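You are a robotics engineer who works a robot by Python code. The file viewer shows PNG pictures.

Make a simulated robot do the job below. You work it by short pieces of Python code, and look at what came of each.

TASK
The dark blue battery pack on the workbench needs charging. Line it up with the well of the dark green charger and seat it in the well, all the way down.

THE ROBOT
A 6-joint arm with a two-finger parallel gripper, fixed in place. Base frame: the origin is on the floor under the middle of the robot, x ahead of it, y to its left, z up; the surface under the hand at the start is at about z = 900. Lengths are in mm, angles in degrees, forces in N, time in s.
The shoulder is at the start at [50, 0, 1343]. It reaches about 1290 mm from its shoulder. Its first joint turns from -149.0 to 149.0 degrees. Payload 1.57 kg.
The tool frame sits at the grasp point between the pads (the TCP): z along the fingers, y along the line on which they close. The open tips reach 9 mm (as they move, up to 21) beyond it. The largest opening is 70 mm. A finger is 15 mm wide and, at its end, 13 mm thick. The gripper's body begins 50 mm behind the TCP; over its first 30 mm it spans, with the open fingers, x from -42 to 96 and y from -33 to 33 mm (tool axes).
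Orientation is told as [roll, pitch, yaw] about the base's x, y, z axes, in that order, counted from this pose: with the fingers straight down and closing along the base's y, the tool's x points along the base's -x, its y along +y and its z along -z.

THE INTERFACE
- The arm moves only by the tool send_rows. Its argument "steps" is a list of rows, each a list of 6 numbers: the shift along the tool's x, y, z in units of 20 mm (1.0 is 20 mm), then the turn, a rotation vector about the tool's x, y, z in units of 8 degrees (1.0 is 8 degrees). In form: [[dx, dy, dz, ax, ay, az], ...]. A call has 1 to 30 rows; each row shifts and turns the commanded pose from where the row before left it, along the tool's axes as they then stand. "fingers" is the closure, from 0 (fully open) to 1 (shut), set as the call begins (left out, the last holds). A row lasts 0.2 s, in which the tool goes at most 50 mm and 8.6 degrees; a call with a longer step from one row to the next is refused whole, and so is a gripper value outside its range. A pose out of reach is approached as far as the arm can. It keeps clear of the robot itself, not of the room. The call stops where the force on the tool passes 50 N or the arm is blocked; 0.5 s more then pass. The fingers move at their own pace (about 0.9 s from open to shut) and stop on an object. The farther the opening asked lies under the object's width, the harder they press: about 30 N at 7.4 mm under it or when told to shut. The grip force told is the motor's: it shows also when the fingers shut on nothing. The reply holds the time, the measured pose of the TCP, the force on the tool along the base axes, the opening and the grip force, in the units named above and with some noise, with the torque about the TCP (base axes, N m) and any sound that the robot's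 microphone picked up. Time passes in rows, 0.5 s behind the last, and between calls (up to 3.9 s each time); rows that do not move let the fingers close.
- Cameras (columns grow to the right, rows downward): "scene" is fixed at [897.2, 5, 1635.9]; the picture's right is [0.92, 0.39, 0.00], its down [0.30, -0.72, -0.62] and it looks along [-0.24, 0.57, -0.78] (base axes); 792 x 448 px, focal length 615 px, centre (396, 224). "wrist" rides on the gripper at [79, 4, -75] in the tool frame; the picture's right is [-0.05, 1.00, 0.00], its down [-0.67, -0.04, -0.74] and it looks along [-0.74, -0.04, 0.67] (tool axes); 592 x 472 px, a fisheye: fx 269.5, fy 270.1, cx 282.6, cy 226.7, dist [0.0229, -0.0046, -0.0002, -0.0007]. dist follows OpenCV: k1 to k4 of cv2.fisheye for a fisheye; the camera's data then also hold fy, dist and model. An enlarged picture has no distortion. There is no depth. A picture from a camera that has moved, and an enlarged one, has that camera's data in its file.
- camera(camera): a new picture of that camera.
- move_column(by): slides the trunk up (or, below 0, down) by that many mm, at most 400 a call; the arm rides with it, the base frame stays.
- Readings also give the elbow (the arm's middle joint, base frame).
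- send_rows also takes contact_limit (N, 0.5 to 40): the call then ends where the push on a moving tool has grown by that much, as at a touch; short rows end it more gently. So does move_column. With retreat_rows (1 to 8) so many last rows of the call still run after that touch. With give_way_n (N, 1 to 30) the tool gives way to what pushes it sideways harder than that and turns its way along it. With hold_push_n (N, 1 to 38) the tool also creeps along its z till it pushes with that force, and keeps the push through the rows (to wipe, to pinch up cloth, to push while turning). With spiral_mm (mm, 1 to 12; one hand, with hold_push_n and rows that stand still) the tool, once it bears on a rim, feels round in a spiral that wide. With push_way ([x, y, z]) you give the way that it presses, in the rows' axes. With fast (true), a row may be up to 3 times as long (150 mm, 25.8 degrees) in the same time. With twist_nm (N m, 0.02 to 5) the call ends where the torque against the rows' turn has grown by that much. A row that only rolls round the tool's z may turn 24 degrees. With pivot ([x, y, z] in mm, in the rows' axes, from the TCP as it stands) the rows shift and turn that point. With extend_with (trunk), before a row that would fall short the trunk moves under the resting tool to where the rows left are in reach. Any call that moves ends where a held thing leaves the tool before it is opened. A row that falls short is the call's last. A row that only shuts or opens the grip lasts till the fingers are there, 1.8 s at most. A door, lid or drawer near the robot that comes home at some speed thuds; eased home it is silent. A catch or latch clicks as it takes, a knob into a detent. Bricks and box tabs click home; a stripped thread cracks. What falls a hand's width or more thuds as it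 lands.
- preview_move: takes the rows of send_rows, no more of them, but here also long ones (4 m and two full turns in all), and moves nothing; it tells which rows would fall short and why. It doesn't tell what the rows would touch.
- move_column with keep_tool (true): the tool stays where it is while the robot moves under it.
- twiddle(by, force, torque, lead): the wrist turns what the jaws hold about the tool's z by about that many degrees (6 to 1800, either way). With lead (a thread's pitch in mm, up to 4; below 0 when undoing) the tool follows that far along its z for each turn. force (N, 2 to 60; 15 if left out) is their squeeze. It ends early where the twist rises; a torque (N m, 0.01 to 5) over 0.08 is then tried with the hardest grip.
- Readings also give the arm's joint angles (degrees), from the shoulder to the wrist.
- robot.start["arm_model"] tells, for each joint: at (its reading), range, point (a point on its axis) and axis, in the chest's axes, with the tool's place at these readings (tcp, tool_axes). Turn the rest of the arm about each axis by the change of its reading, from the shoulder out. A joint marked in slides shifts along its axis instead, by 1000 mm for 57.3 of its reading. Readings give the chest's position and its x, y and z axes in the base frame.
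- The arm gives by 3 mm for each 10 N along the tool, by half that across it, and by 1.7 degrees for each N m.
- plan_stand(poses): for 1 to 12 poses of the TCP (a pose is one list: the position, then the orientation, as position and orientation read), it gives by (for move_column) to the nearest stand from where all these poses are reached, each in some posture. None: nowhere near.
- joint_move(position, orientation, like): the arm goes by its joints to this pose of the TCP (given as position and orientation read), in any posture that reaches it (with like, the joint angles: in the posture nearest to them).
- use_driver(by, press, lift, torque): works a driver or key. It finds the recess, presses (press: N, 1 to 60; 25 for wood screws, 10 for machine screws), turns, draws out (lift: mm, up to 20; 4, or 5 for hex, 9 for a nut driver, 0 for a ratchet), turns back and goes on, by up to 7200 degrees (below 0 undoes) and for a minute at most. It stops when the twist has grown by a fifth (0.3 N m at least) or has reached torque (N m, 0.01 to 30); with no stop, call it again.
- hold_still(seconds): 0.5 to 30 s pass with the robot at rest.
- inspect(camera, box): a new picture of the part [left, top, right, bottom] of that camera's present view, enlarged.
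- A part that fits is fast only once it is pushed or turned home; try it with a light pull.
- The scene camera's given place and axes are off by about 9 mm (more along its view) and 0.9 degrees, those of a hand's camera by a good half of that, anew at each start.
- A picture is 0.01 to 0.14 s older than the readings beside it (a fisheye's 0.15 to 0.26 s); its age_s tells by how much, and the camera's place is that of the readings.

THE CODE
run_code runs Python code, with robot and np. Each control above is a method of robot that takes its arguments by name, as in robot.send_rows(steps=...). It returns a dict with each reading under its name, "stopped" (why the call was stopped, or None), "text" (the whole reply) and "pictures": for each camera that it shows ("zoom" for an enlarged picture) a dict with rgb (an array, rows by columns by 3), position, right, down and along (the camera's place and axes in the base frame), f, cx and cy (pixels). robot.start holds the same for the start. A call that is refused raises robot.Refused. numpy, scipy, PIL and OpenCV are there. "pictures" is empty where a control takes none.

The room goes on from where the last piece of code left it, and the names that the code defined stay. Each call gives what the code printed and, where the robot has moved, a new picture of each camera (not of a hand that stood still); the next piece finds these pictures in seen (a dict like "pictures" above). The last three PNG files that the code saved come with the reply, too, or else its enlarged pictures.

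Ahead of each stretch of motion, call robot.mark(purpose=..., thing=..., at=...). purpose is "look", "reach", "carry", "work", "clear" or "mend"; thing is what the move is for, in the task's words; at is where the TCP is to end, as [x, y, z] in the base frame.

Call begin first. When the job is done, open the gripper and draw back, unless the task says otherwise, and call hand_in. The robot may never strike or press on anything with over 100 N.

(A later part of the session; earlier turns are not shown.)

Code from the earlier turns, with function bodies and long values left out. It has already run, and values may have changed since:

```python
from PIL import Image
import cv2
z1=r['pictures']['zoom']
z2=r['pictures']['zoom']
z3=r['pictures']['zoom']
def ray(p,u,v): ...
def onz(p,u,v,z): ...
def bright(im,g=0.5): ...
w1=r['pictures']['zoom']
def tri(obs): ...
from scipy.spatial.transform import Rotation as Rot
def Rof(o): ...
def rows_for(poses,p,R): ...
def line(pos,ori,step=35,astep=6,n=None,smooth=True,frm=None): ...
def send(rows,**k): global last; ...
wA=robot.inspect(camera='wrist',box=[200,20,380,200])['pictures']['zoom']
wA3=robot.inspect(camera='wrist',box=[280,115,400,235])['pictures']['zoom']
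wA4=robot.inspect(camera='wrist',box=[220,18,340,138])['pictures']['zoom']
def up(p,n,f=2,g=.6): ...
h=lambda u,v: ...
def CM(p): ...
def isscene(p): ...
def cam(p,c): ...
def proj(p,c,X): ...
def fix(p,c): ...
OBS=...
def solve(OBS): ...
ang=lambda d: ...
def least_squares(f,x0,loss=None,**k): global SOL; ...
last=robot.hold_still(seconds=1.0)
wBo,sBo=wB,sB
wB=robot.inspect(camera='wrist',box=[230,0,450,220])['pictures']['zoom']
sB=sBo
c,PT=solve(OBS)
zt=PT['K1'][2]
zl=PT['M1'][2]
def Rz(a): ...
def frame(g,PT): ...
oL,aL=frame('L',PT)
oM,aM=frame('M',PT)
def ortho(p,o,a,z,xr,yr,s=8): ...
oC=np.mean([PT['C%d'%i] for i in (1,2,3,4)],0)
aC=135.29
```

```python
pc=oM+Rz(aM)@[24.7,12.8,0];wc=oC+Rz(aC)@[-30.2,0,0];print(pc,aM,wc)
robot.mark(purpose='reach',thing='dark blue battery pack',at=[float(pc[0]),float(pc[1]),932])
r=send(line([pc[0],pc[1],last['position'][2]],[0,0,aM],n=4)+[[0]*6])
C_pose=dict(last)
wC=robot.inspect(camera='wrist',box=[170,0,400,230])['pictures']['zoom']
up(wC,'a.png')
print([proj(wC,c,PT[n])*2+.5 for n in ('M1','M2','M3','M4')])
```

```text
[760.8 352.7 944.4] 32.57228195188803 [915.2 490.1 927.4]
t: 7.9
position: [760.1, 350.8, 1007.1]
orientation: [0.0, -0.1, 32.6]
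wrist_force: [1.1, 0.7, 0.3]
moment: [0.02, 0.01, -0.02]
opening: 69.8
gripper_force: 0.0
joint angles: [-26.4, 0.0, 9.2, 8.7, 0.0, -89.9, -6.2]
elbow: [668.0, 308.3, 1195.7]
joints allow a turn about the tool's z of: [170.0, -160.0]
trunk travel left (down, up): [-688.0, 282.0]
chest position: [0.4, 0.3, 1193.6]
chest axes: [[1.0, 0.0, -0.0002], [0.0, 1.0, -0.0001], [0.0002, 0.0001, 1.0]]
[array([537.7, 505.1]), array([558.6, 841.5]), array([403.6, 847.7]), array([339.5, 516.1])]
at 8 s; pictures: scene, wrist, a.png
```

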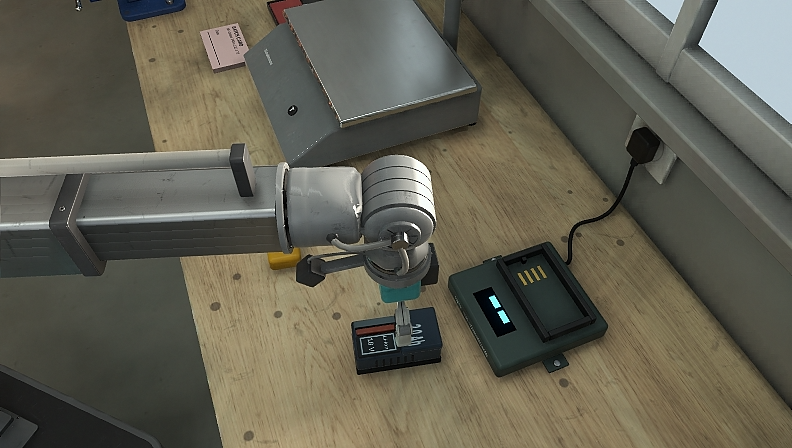

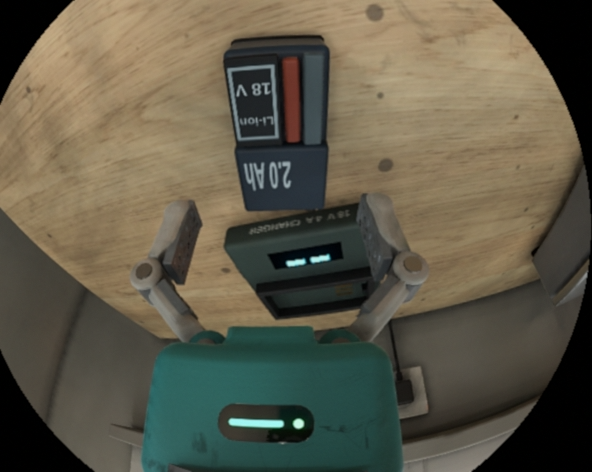

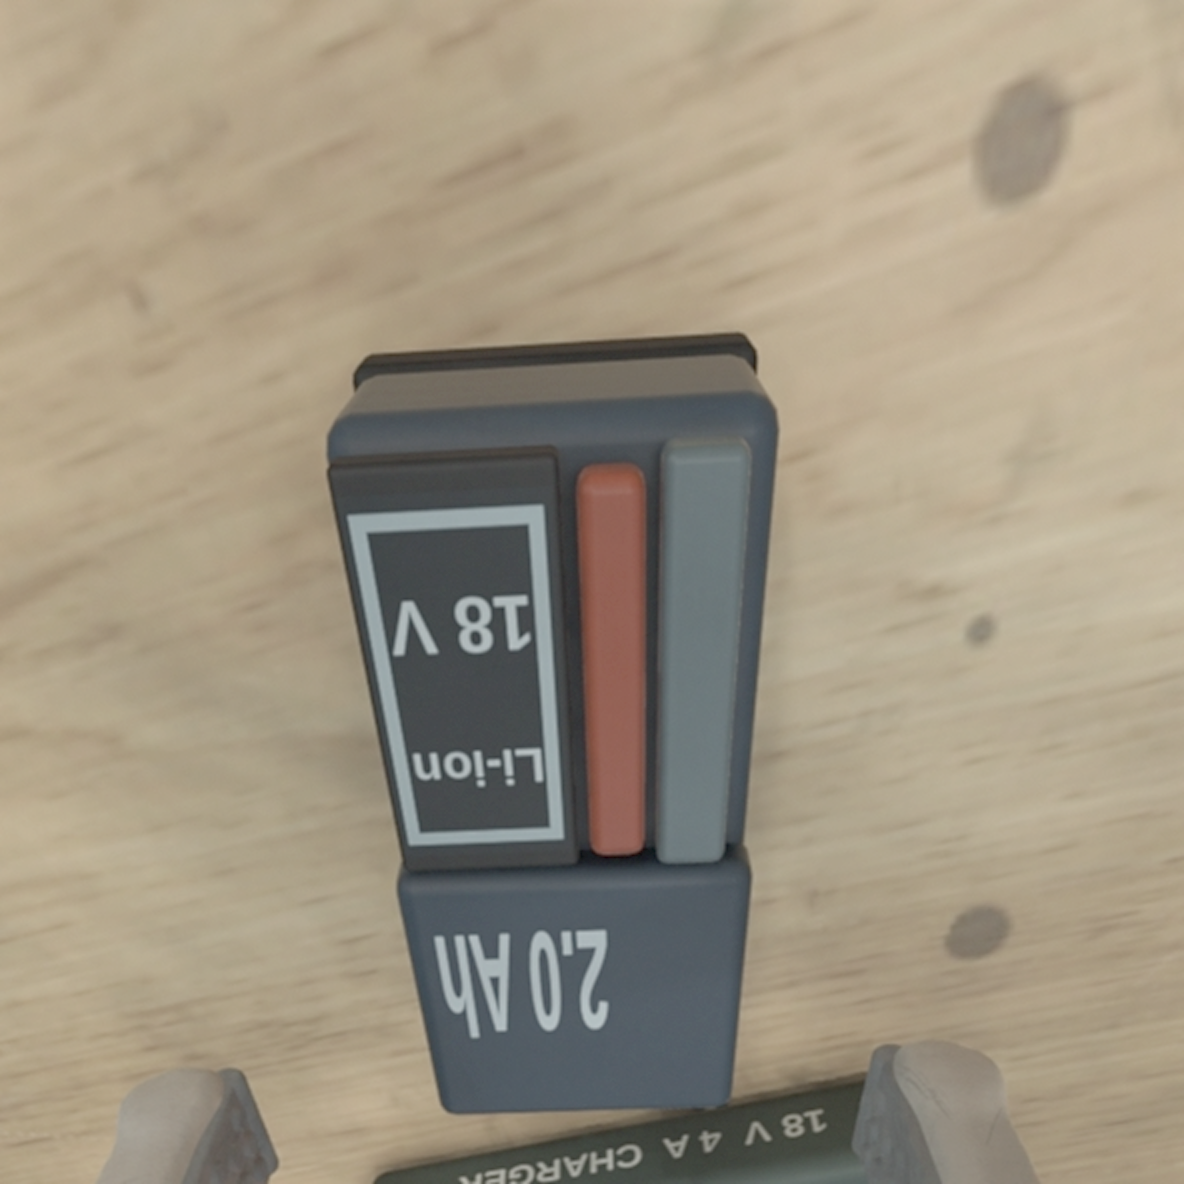

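```python
last=robot.move_column(by=932-last['position'][2],contact_limit=8);print(last['text'])
D_pose=dict(last)
wD=robot.inspect(camera='wrist',box=[130,40,430,340])['pictures']['zoom']
sD=robot.inspect(camera='scene',box=[320,300,470,385])['pictures']['zoom']
up(wD,'a.png');up(sD,'b.png',1)
print([proj(wD,c,PT[n])*2+.5 for n in ('M1','M2','M3','M4')])
```

```text
t: 13.1
position: [760.4, 352.7, 931.4]
orientation: [0.0, 0.0, 32.6]
wrist_force: [0.1, 0.6, 0.4]
moment: [-0.01, -0.01, 0.02]
opening: 69.8
gripper_force: 0.1
joint angles: [-26.4, 0.0, 9.2, 8.7, 0.0, -90.0, -6.2]
elbow: [668.7, 309.4, 1120.6]
trunk travel left (down, up): [-613.0, 357.0]
chest position: [0.6, 0.1, 1117.9]
chest axes: [[1.0, 0.0, -0.0002], [0.0, 1.0, -0.0001], [0.0002, 0.0001, 1.0]]
[array([555.5, 480.4]), array([587.4, 812. ]), array([397.4, 817.7]), array([272.4, 493.6])]
at 13 s; pictures: scene, wrist, a.png, b.png
```

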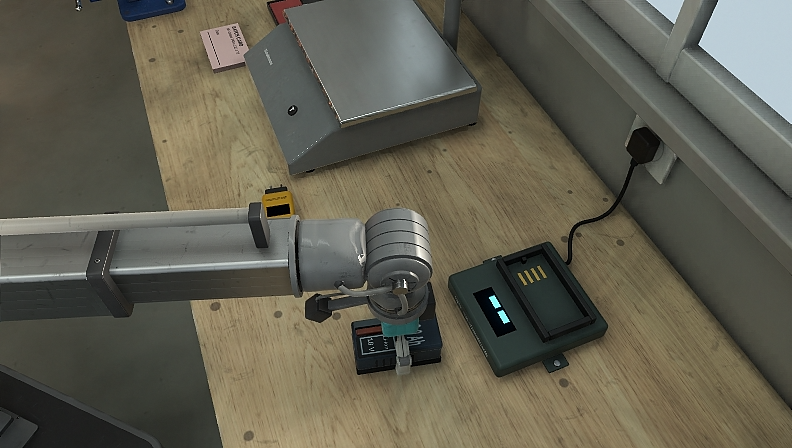

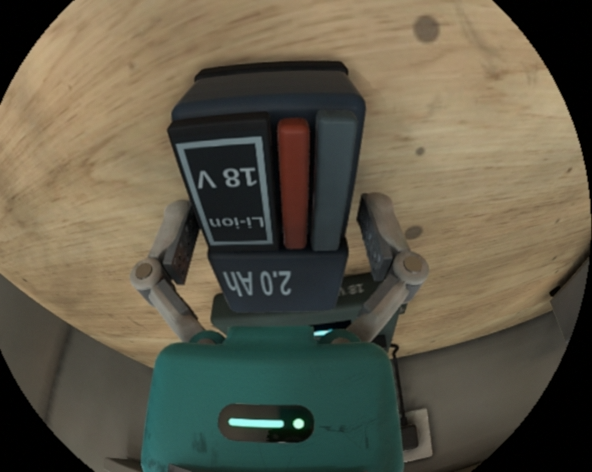

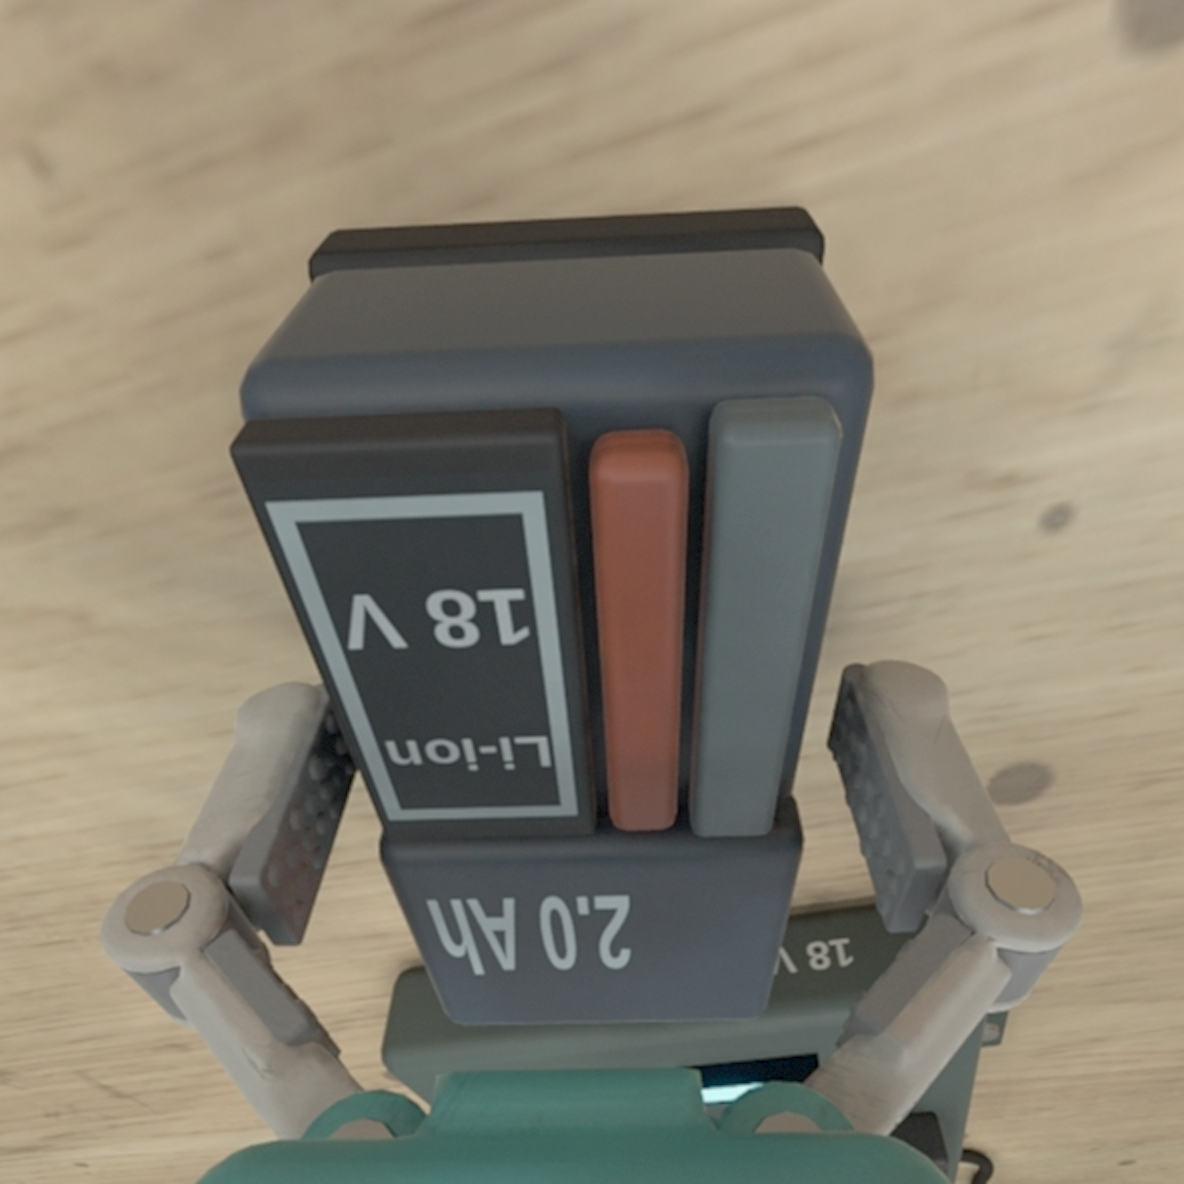

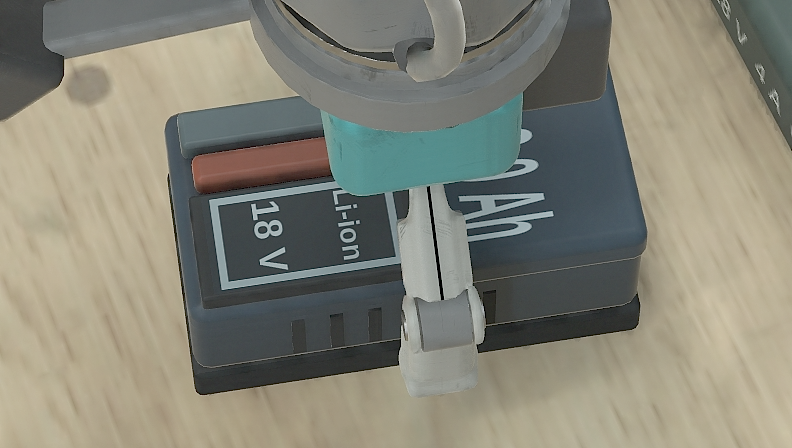

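```python
r=send([[0]*6],fingers=1.0)
E_pose=dict(last)
wE=robot.inspect(camera='wrist',box=[130,40,430,340])['pictures']['zoom']
sE=robot.inspect(camera='scene',box=[320,300,470,385])['pictures']['zoom']
assert 48<last['opening']<58
robot.mark(purpose='carry',thing='dark blue battery pack',at=[float(wc[0]),float(wc[1]),962])
last=robot.move_column(by=75);print(last['text'])
F_pose=dict(last)
wG=robot.inspect(camera='wrist',box=[130,40,430,340])['pictures']['zoom']
sG=robot.inspect(camera='scene',box=[320,280,480,370])['pictures']['zoom']
up(wG,'a.png');up(sG,'b.png',1)
```

```text
t: 14.3
position: [760.1, 352.6, 931.6]
orientation: [0.0, 0.0, 32.6]
wrist_force: [0.1, 1.3, 0.5]
mean force: [-0.12, -0.12, -0.07]
moment: [0.0, -0.02, 0.01]
opening: 55.3
gripper_force: 29.8
joint angles: [-26.4, 0.0, 9.2, 8.7, 0.0, -90.0, -6.2]
elbow: [668.7, 309.4, 1120.6]
joints allow a turn about the tool's z of: [170.0, -160.0]
trunk travel left (down, up): [-613.0, 357.0]
chest position: [0.5, -0.0, 1117.9]
chest axes: [[1.0, 0.0, -0.0001], [0.0, 1.0, 0.0], [0.0001, 0.0, 1.0]]
t: 15.8
position: [760.4, 352.8, 1006.3]
orientation: [0.0, 0.0, 32.6]
wrist_force: [-0.6, -0.6, -3.9]
moment: [0.01, -0.03, 0.0]
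opening: 55.3
gripper_force: 29.6
joint angles: [-26.4, 0.0, 9.2, 8.7, 0.0, -90.0, -6.2]
elbow: [668.7, 310.6, 1192.5]
trunk travel left (down, up): [-688.0, 282.0]
chest position: [0.7, -0.3, 1194.1]
chest axes: [[1.0, 0.0, -0.0004], [0.0, 1.0, -0.0002], [0.0004, 0.0002, 1.0]]
at 16 s; pictures: scene, wrist, a.png, b.png
```

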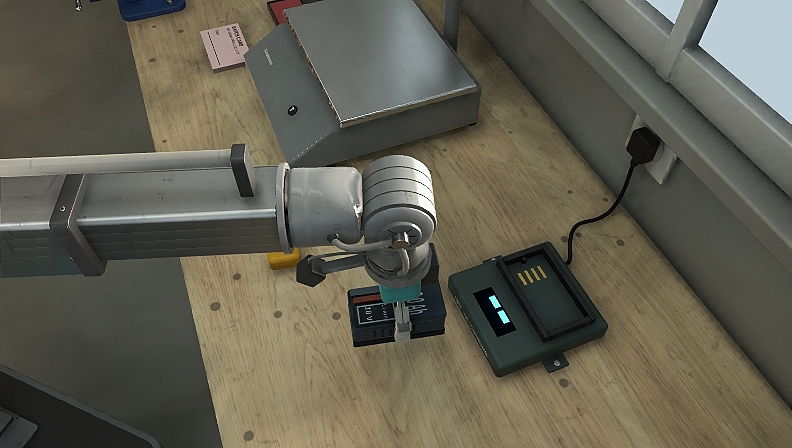

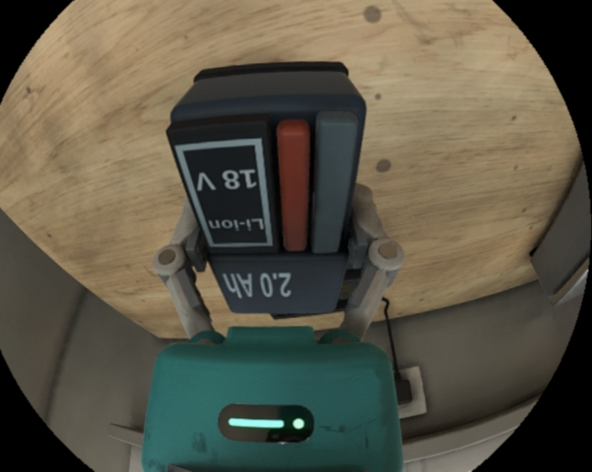

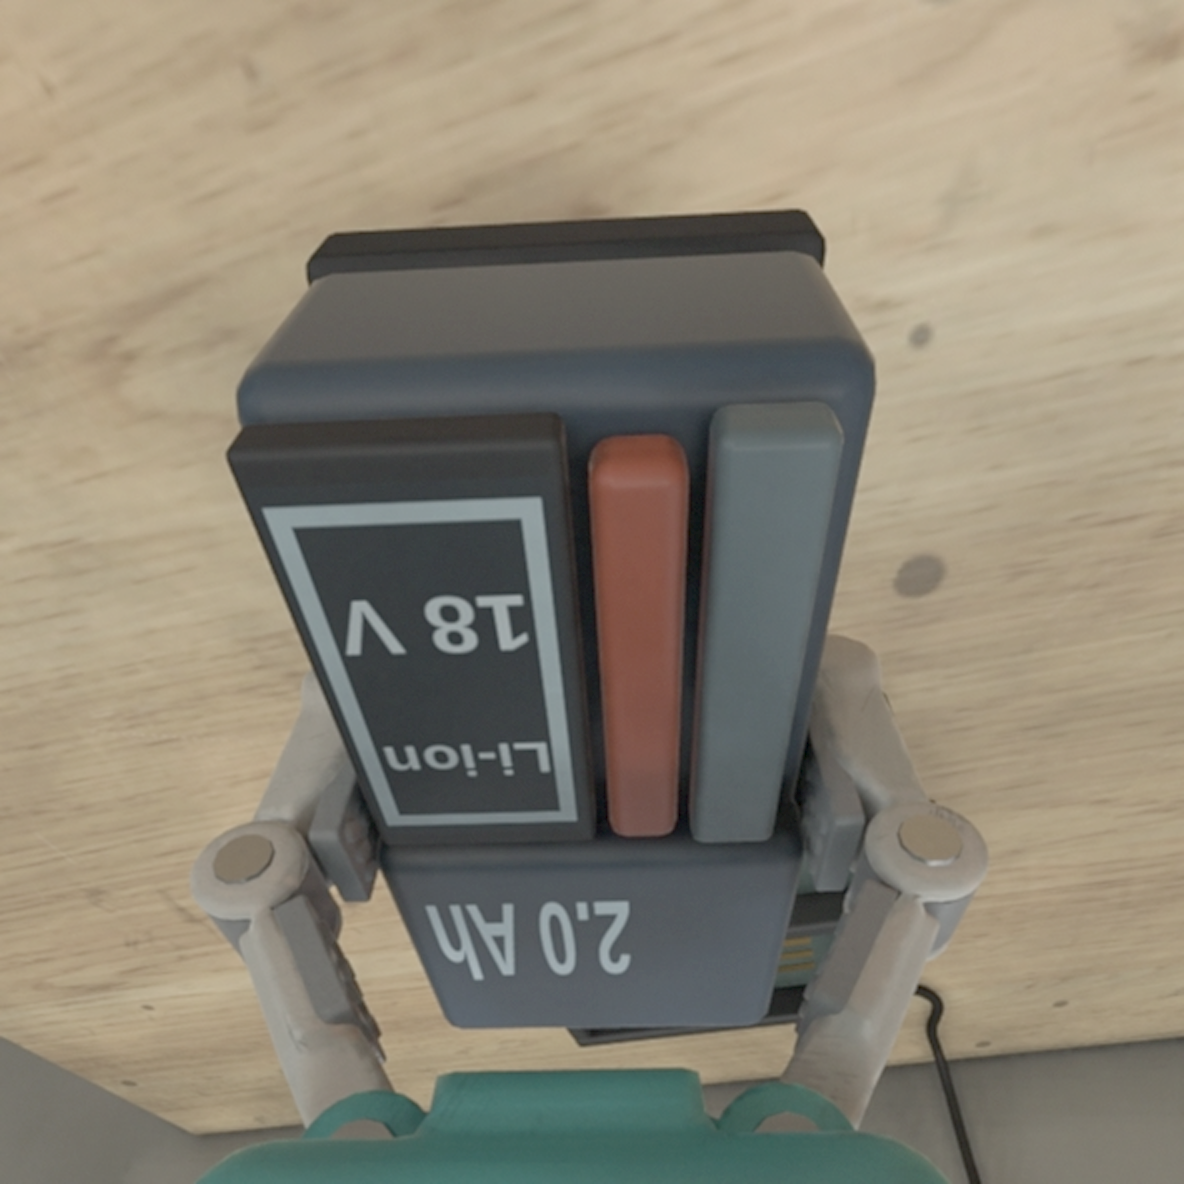

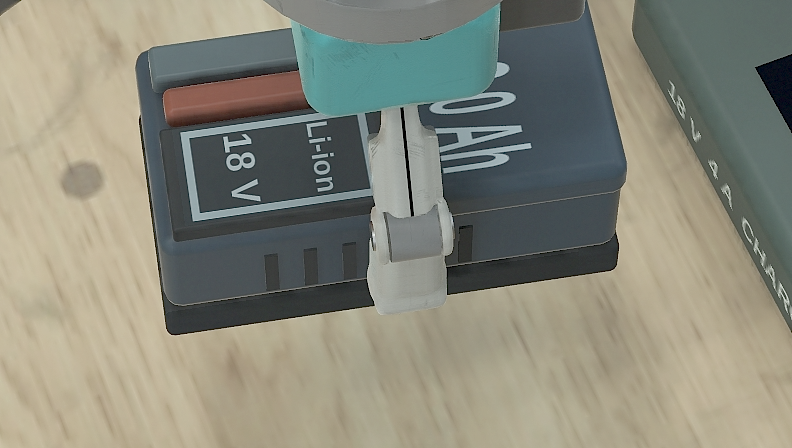

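```python
s0=fix(robot.start['pictures']['scene'],c)
e1,e2=onz(s0,620,203,zt),onz(s0,790,405,zt);n_=np.cross(e2-e1,[0,0,1]);n_/=np.linalg.norm(n_);print('wall distance',abs(n_@(wc-e1)))
rows=line([wc[0],wc[1],last['position'][2]],[0,0,aC],astep=8.4)+[[0]*6]*2
pv=robot.preview_move(steps=rows);print(pv['text'],len(rows))
assert 'every row' in pv['text'] and abs(n_@(wc-e1))>100
r=send(rows)
G_pose=dict(last)
wH=robot.inspect(camera='wrist',box=[130,0,430,300])['pictures']['zoom']
sH=robot.inspect(camera='scene',box=[440,215,660,385])['pictures']['zoom']
up(wH,'a.png');up(sH,'b.png',2)
```

```text
wall distance 209.39569739079016
every row is in reach 21
t: 20.3
position: [915.7, 489.2, 1005.6]
orientation: [0.1, -0.3, 135.1]
wrist_force: [-0.1, -1.0, -2.9]
mean force: [-0.21, -0.05, -3.8]
moment: [0.01, -0.01, 0.02]
opening: 55.3
gripper_force: 29.7
joint angles: [-29.5, 0.0, 15.0, 14.5, 0.3, -90.2, -105.7]
elbow: [827.5, 439.8, 1194.8]
joints allow a turn about the tool's z of: [270.0, -60.0]
trunk travel left (down, up): [-688.0, 282.0]
chest position: [0.8, -0.2, 1194.3]
chest axes: [[1.0, 0.0, -0.0005], [0.0, 1.0, -0.0003], [0.0005, 0.0003, 1.0]]
at 20 s; pictures: scene, wrist, a.png, b.png
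```

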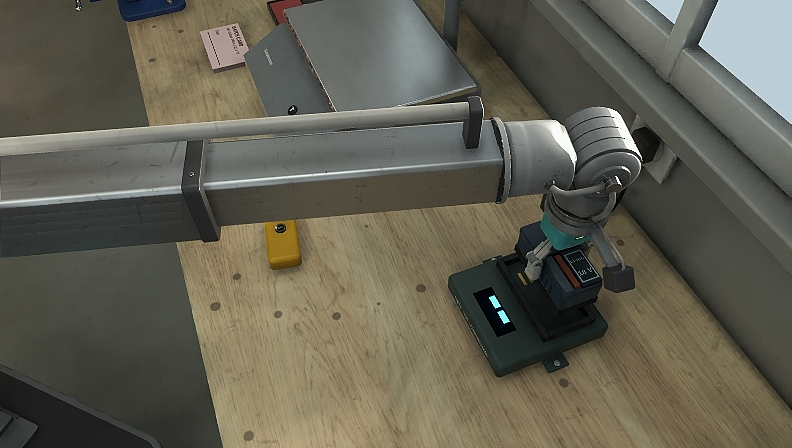

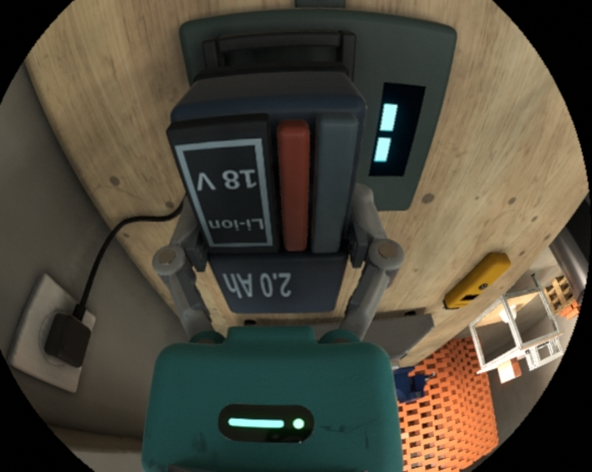

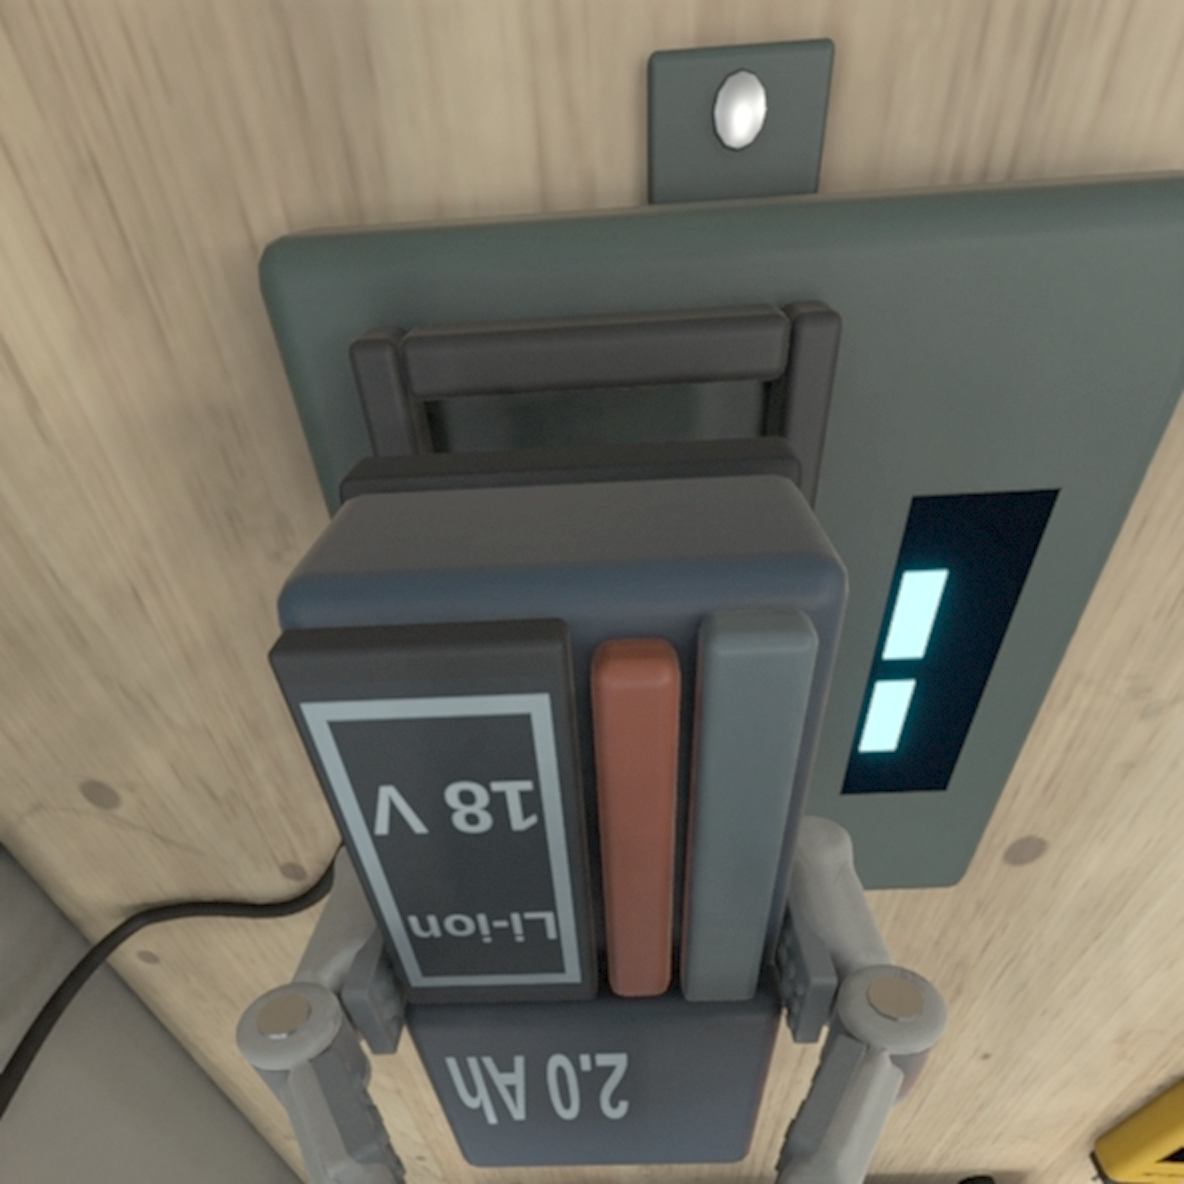

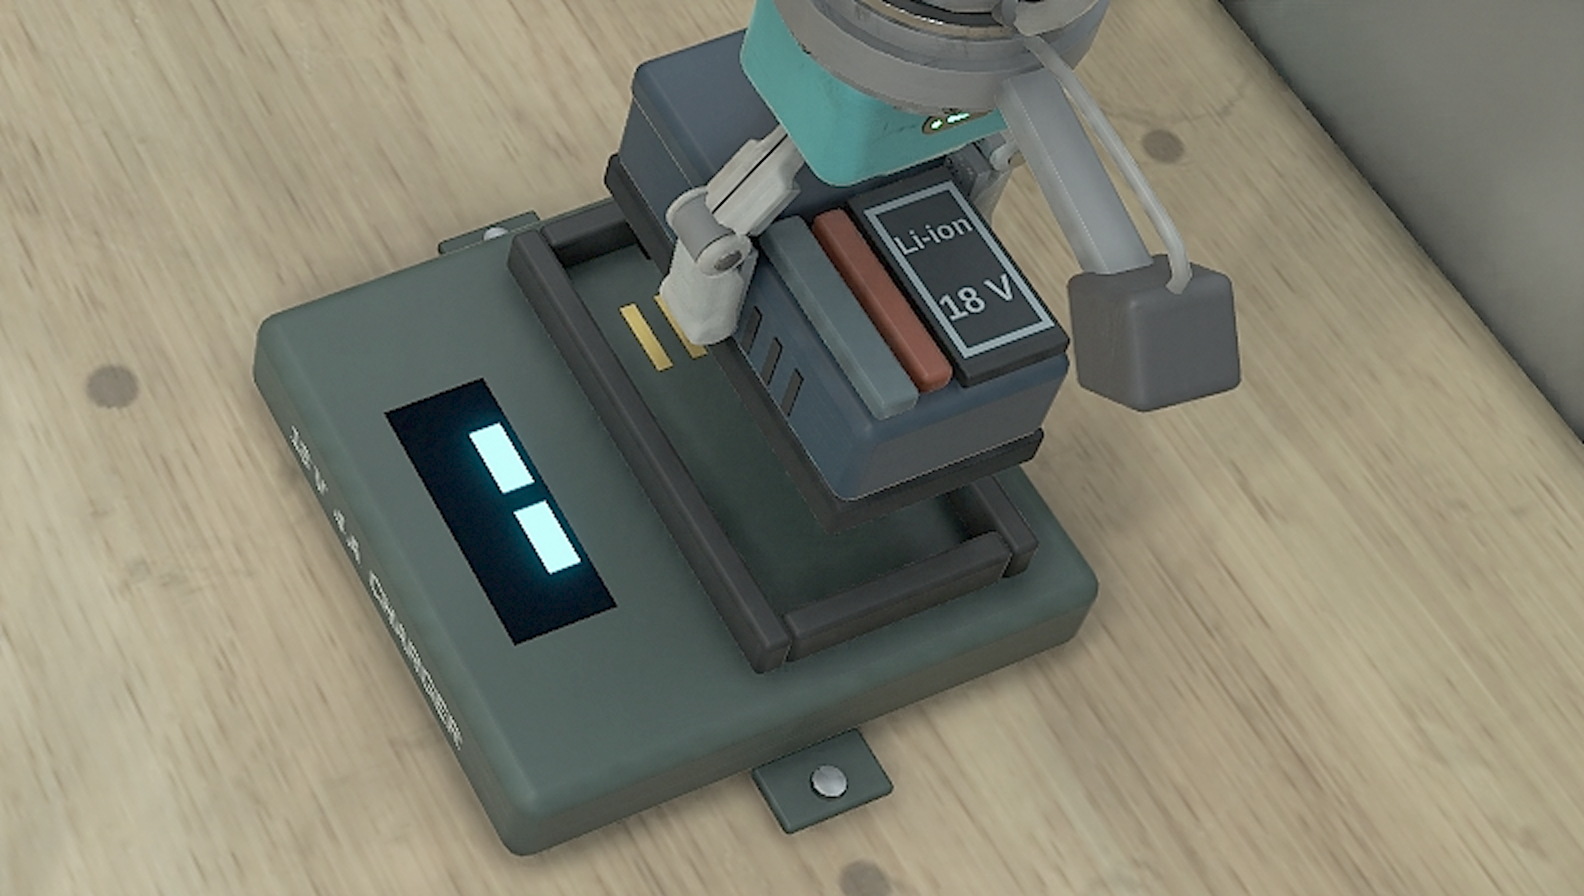

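```python
add={'N1':[(sH,966,357),(wH,549,693)],'N2':[(sH,864,212),(wH,581,982)],'N3':[(sH,949,181),(wH,413,986)],'N4':[(sH,1054,324),(wH,300,703)],
'D1':[(wH,947,790)],'D2':[(wH,841,794)],'D3':[(wH,912,496)],'D4':[(wH,1061,489)],
'K1':[(wH,1025,851),(wD,1021,783),(wC,977,932)],'K2':[(wD,1056,518),(wC,980,629)],'K4':[(z3,1314,91),(wH,101,795)],'K5':[(z3,1016,35),(wH,293,872)],
'M1':[(wD,542,491),(wC,544,505)],'M2':[(wD,577,815),(wC,565,840)],'M3':[(wD,390,820),(wC,408,846)],'M4':[(wD,265,502),(wC,347,515)]}
OBS2={k:list(v) for k,v in OBS.items()}
for k,v in add.items(): OBS2.setdefault(k,[]).extend([(p,*h(a,b)) for p,a,b in v])
c,PT=solve(OBS2)
print(np.abs(SOL.fun).max())
for n in PT:print(n,PT[n])
oN,aN=frame('N',PT);oC=np.mean([PT['C%d'%i] for i in (1,2,3,4)],0);aC=ang(PT['D1']-PT['D4']+PT['D2']-PT['D3'])
oL,aL=frame('L',PT);oM,aM=frame('M',PT);zt=PT['K1'][2];zl=PT['M1'][2];zf=PT['D1'][2]
pc=oN+Rz(aN)@[24.7,12.8,0];wc=oC+Rz(aC)@[-30.2,0,0];print(pc,aN,wc,aC,'pack in well frame',Rz(aC).T@(pc-wc))
zb=oN[2]-(zl-zt);print(zb)
Image.fromarray(np.vstack([ortho(sH,wc,aC,zf+14,(-75,75),(-45,45),7),ortho(sH,wc,aC,zb,(-75,75),(-45,45),7)])).save('a.png')
Image.fromarray(np.hstack([ortho(wH,wc,aC,zf+14,(-75,-35),(-45,45),11),ortho(wH,wc,aC,zb+.5,(-75,-35),(-45,45),11)])).save('b.png')
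```

```text
cost 99.9611211010581 218 c [ 5.92 -6.12  6.53 -0.67 -0.09 -0.09  0.15 -0.17 -1.97  0.84  0.31 -0.05] [ 11.   45.5 -30.2  -7.3  36.1   8.5  -6.   36.9 -25.2]
sd [1.62 1.78 1.42 0.12 0.11 0.07 0.15 0.9  0.84 0.04 0.03 0.04]
3.837607806619492
D1 [825.8 451.9 929.8]
D2 [845.5 471.5 929.8]
D3 [895.2 422.3 929.7]
D4 [875.4 402.4 929.7]
C1 [871.9 505.3 929.9]
C2 [886.2 490.7 929.9]
C3 [896.3 529.6 929.9]
C4 [910.7 515.2 929.9]
L1 [772.8 317.6 947.8]
L2 [809.8 338.6 947.8]
L3 [821.4 318.3 947.8]
L4 [784.3 297.4 947.8]
M1 [719.1 325.3 947.9]
M2 [755.2 348.1 947.8]
M3 [767.6 328.5 947.9]
M4 [731.6 305.6 947.9]
K1 [753.2 450.6 899.3]
K2 [708.7 404.6 899.3]
K3 [969.8 390.4 899.3]
N1 [ 950.   458.7 1022.3]
N2 [ 919.8  488.7 1022.6]
N3 [ 936.   505.6 1022. ]
N4 [ 966.7  478.2 1018.1]
K4 [995.8 638.6 899.3]
K5 [936.1 629.2 899.3]
[ 916.4  490.5 1021.3] 136.6364073242786 [912.7 488.9 929.9] 135.1681623358198 pack in well frame [-1.5 -3.7 91.4]
972.6263205703152
at 20 s; pictures: a.png, b.png
```

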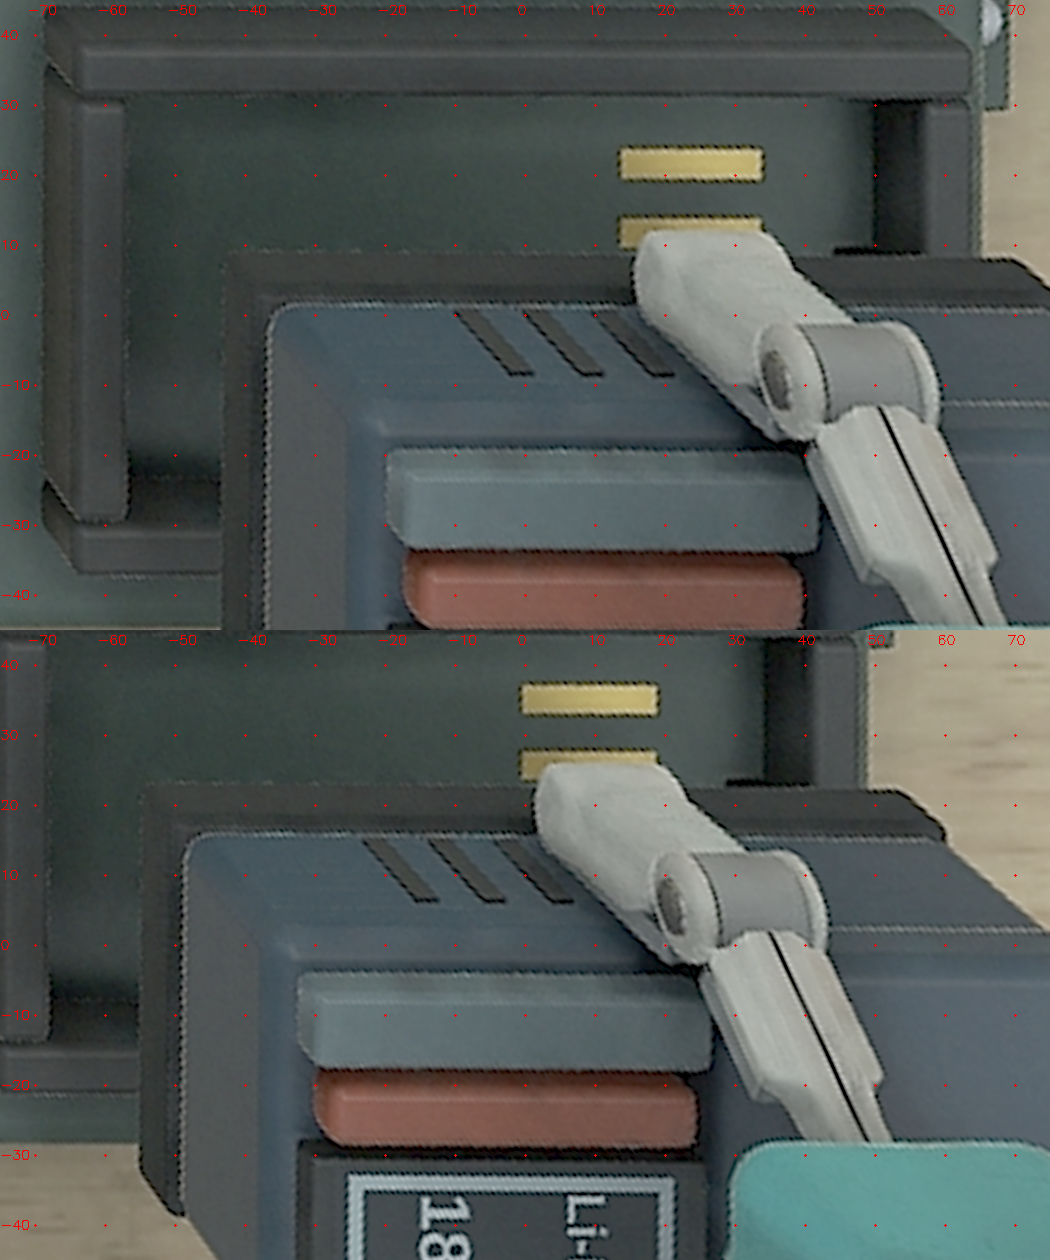

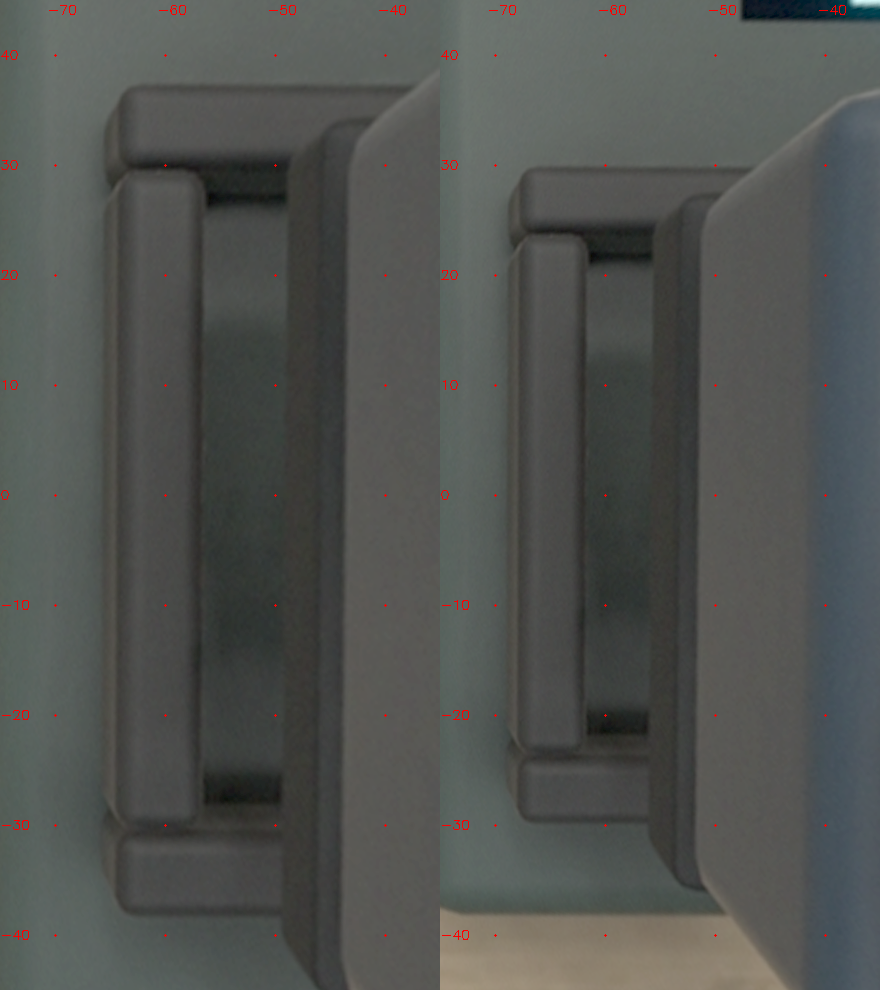

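```python
for p,pts in ((sH,[(966,357),(864,212),(949,181),(1054,324)]),(wH,[(549,693),(581,982),(413,986),(300,703)])):
    Q={'N%d'%(i+1):onz(fix(p,c),*h(*q),1022.8) for i,q in enumerate(pts)}
    o_,a_=frame('N',Q);print(Rz(aC).T@(o_+Rz(a_)@[24.7,12.8,0]-wc),a_-aC)
d=Rz(aC)@[0.3,3.5,0]
tg=np.array(last['position'])+d
robot.mark(purpose='carry',thing='dark blue battery pack',at=[float(tg[0]),float(tg[1]),962])
r=send([[-0.3/20,3.5/20,0,0,0,-0.2/8]])
last=robot.move_column(by=-24);print(last['text'])
H_pose=dict(last)
wI=robot.inspect(camera='wrist',box=[130,0,430,300])['pictures']['zoom']
sI=robot.inspect(camera='scene',box=[470,225,640,350])['pictures']['zoom']
zb=973.9+last['position'][2]-G_pose['position'][2];print(zb)
Image.fromarray(np.vstack([ortho(sI,wc,aC,zf+15,(-75,75),(-45,45),7),ortho(sI,wc,aC,zb,(-75,75),(-45,45),7)])).save('a.png')
Image.fromarray(np.hstack([ortho(wI,wc,aC,zf+15,(-75,-35),(-45,45),11),ortho(wI,wc,aC,zb+.5,(-75,-35),(-45,45),11),ortho(wI,wc,aC,zb+9,(-75,-35),(-45,45),11)])).save('b.png')
up(sI,'c.png')
```

```text
[-1.9 -3.2 92.9] 0.13939398580745888
[-1.9 -4.  92.9] -0.45163041598129894
t: 20.8
position: [911.9, 486.8, 1006.9]
orientation: [0.0, -0.3, 135.6]
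wrist_force: [0.6, -1.1, -2.9]
moment: [0.03, -0.01, 0.01]
opening: 55.3
gripper_force: 30.0
joint angles: [-29.4, 0.0, 14.9, 14.4, 0.3, -90.2, -106.2]
elbow: [827.4, 437.9, 1192.9]
joints allow a turn about the tool's z of: [270.0, -60.0]
trunk travel left (down, up): [-688.0, 282.0]
chest position: [0.6, -0.3, 1194.3]
chest axes: [[1.0, 0.0, -0.0004], [0.0, 1.0, -0.0002], [0.0004, 0.0002, 1.0]]
t: 21.8
position: [911.9, 487.3, 983.5]
orientation: [0.1, -0.3, 135.6]
wrist_force: [-1.2, -0.6, -3.8]
moment: [0.0, 0.02, 0.01]
opening: 55.3
gripper_force: 30.3
joint angles: [-29.4, 0.0, 14.9, 14.4, 0.2, -90.2, -106.2]
elbow: [827.3, 438.3, 1171.5]
trunk travel left (down, up): [-664.0, 306.0]
chest position: [-0.2, 0.4, 1171.2]
chest axes: [[1.0, 0.0, -0.0005], [0.0, 1.0, -0.0002], [0.0005, 0.0002, 1.0]]
951.8000000000001
at 22 s; pictures: scene, wrist, a.png, b.png, c.png
```

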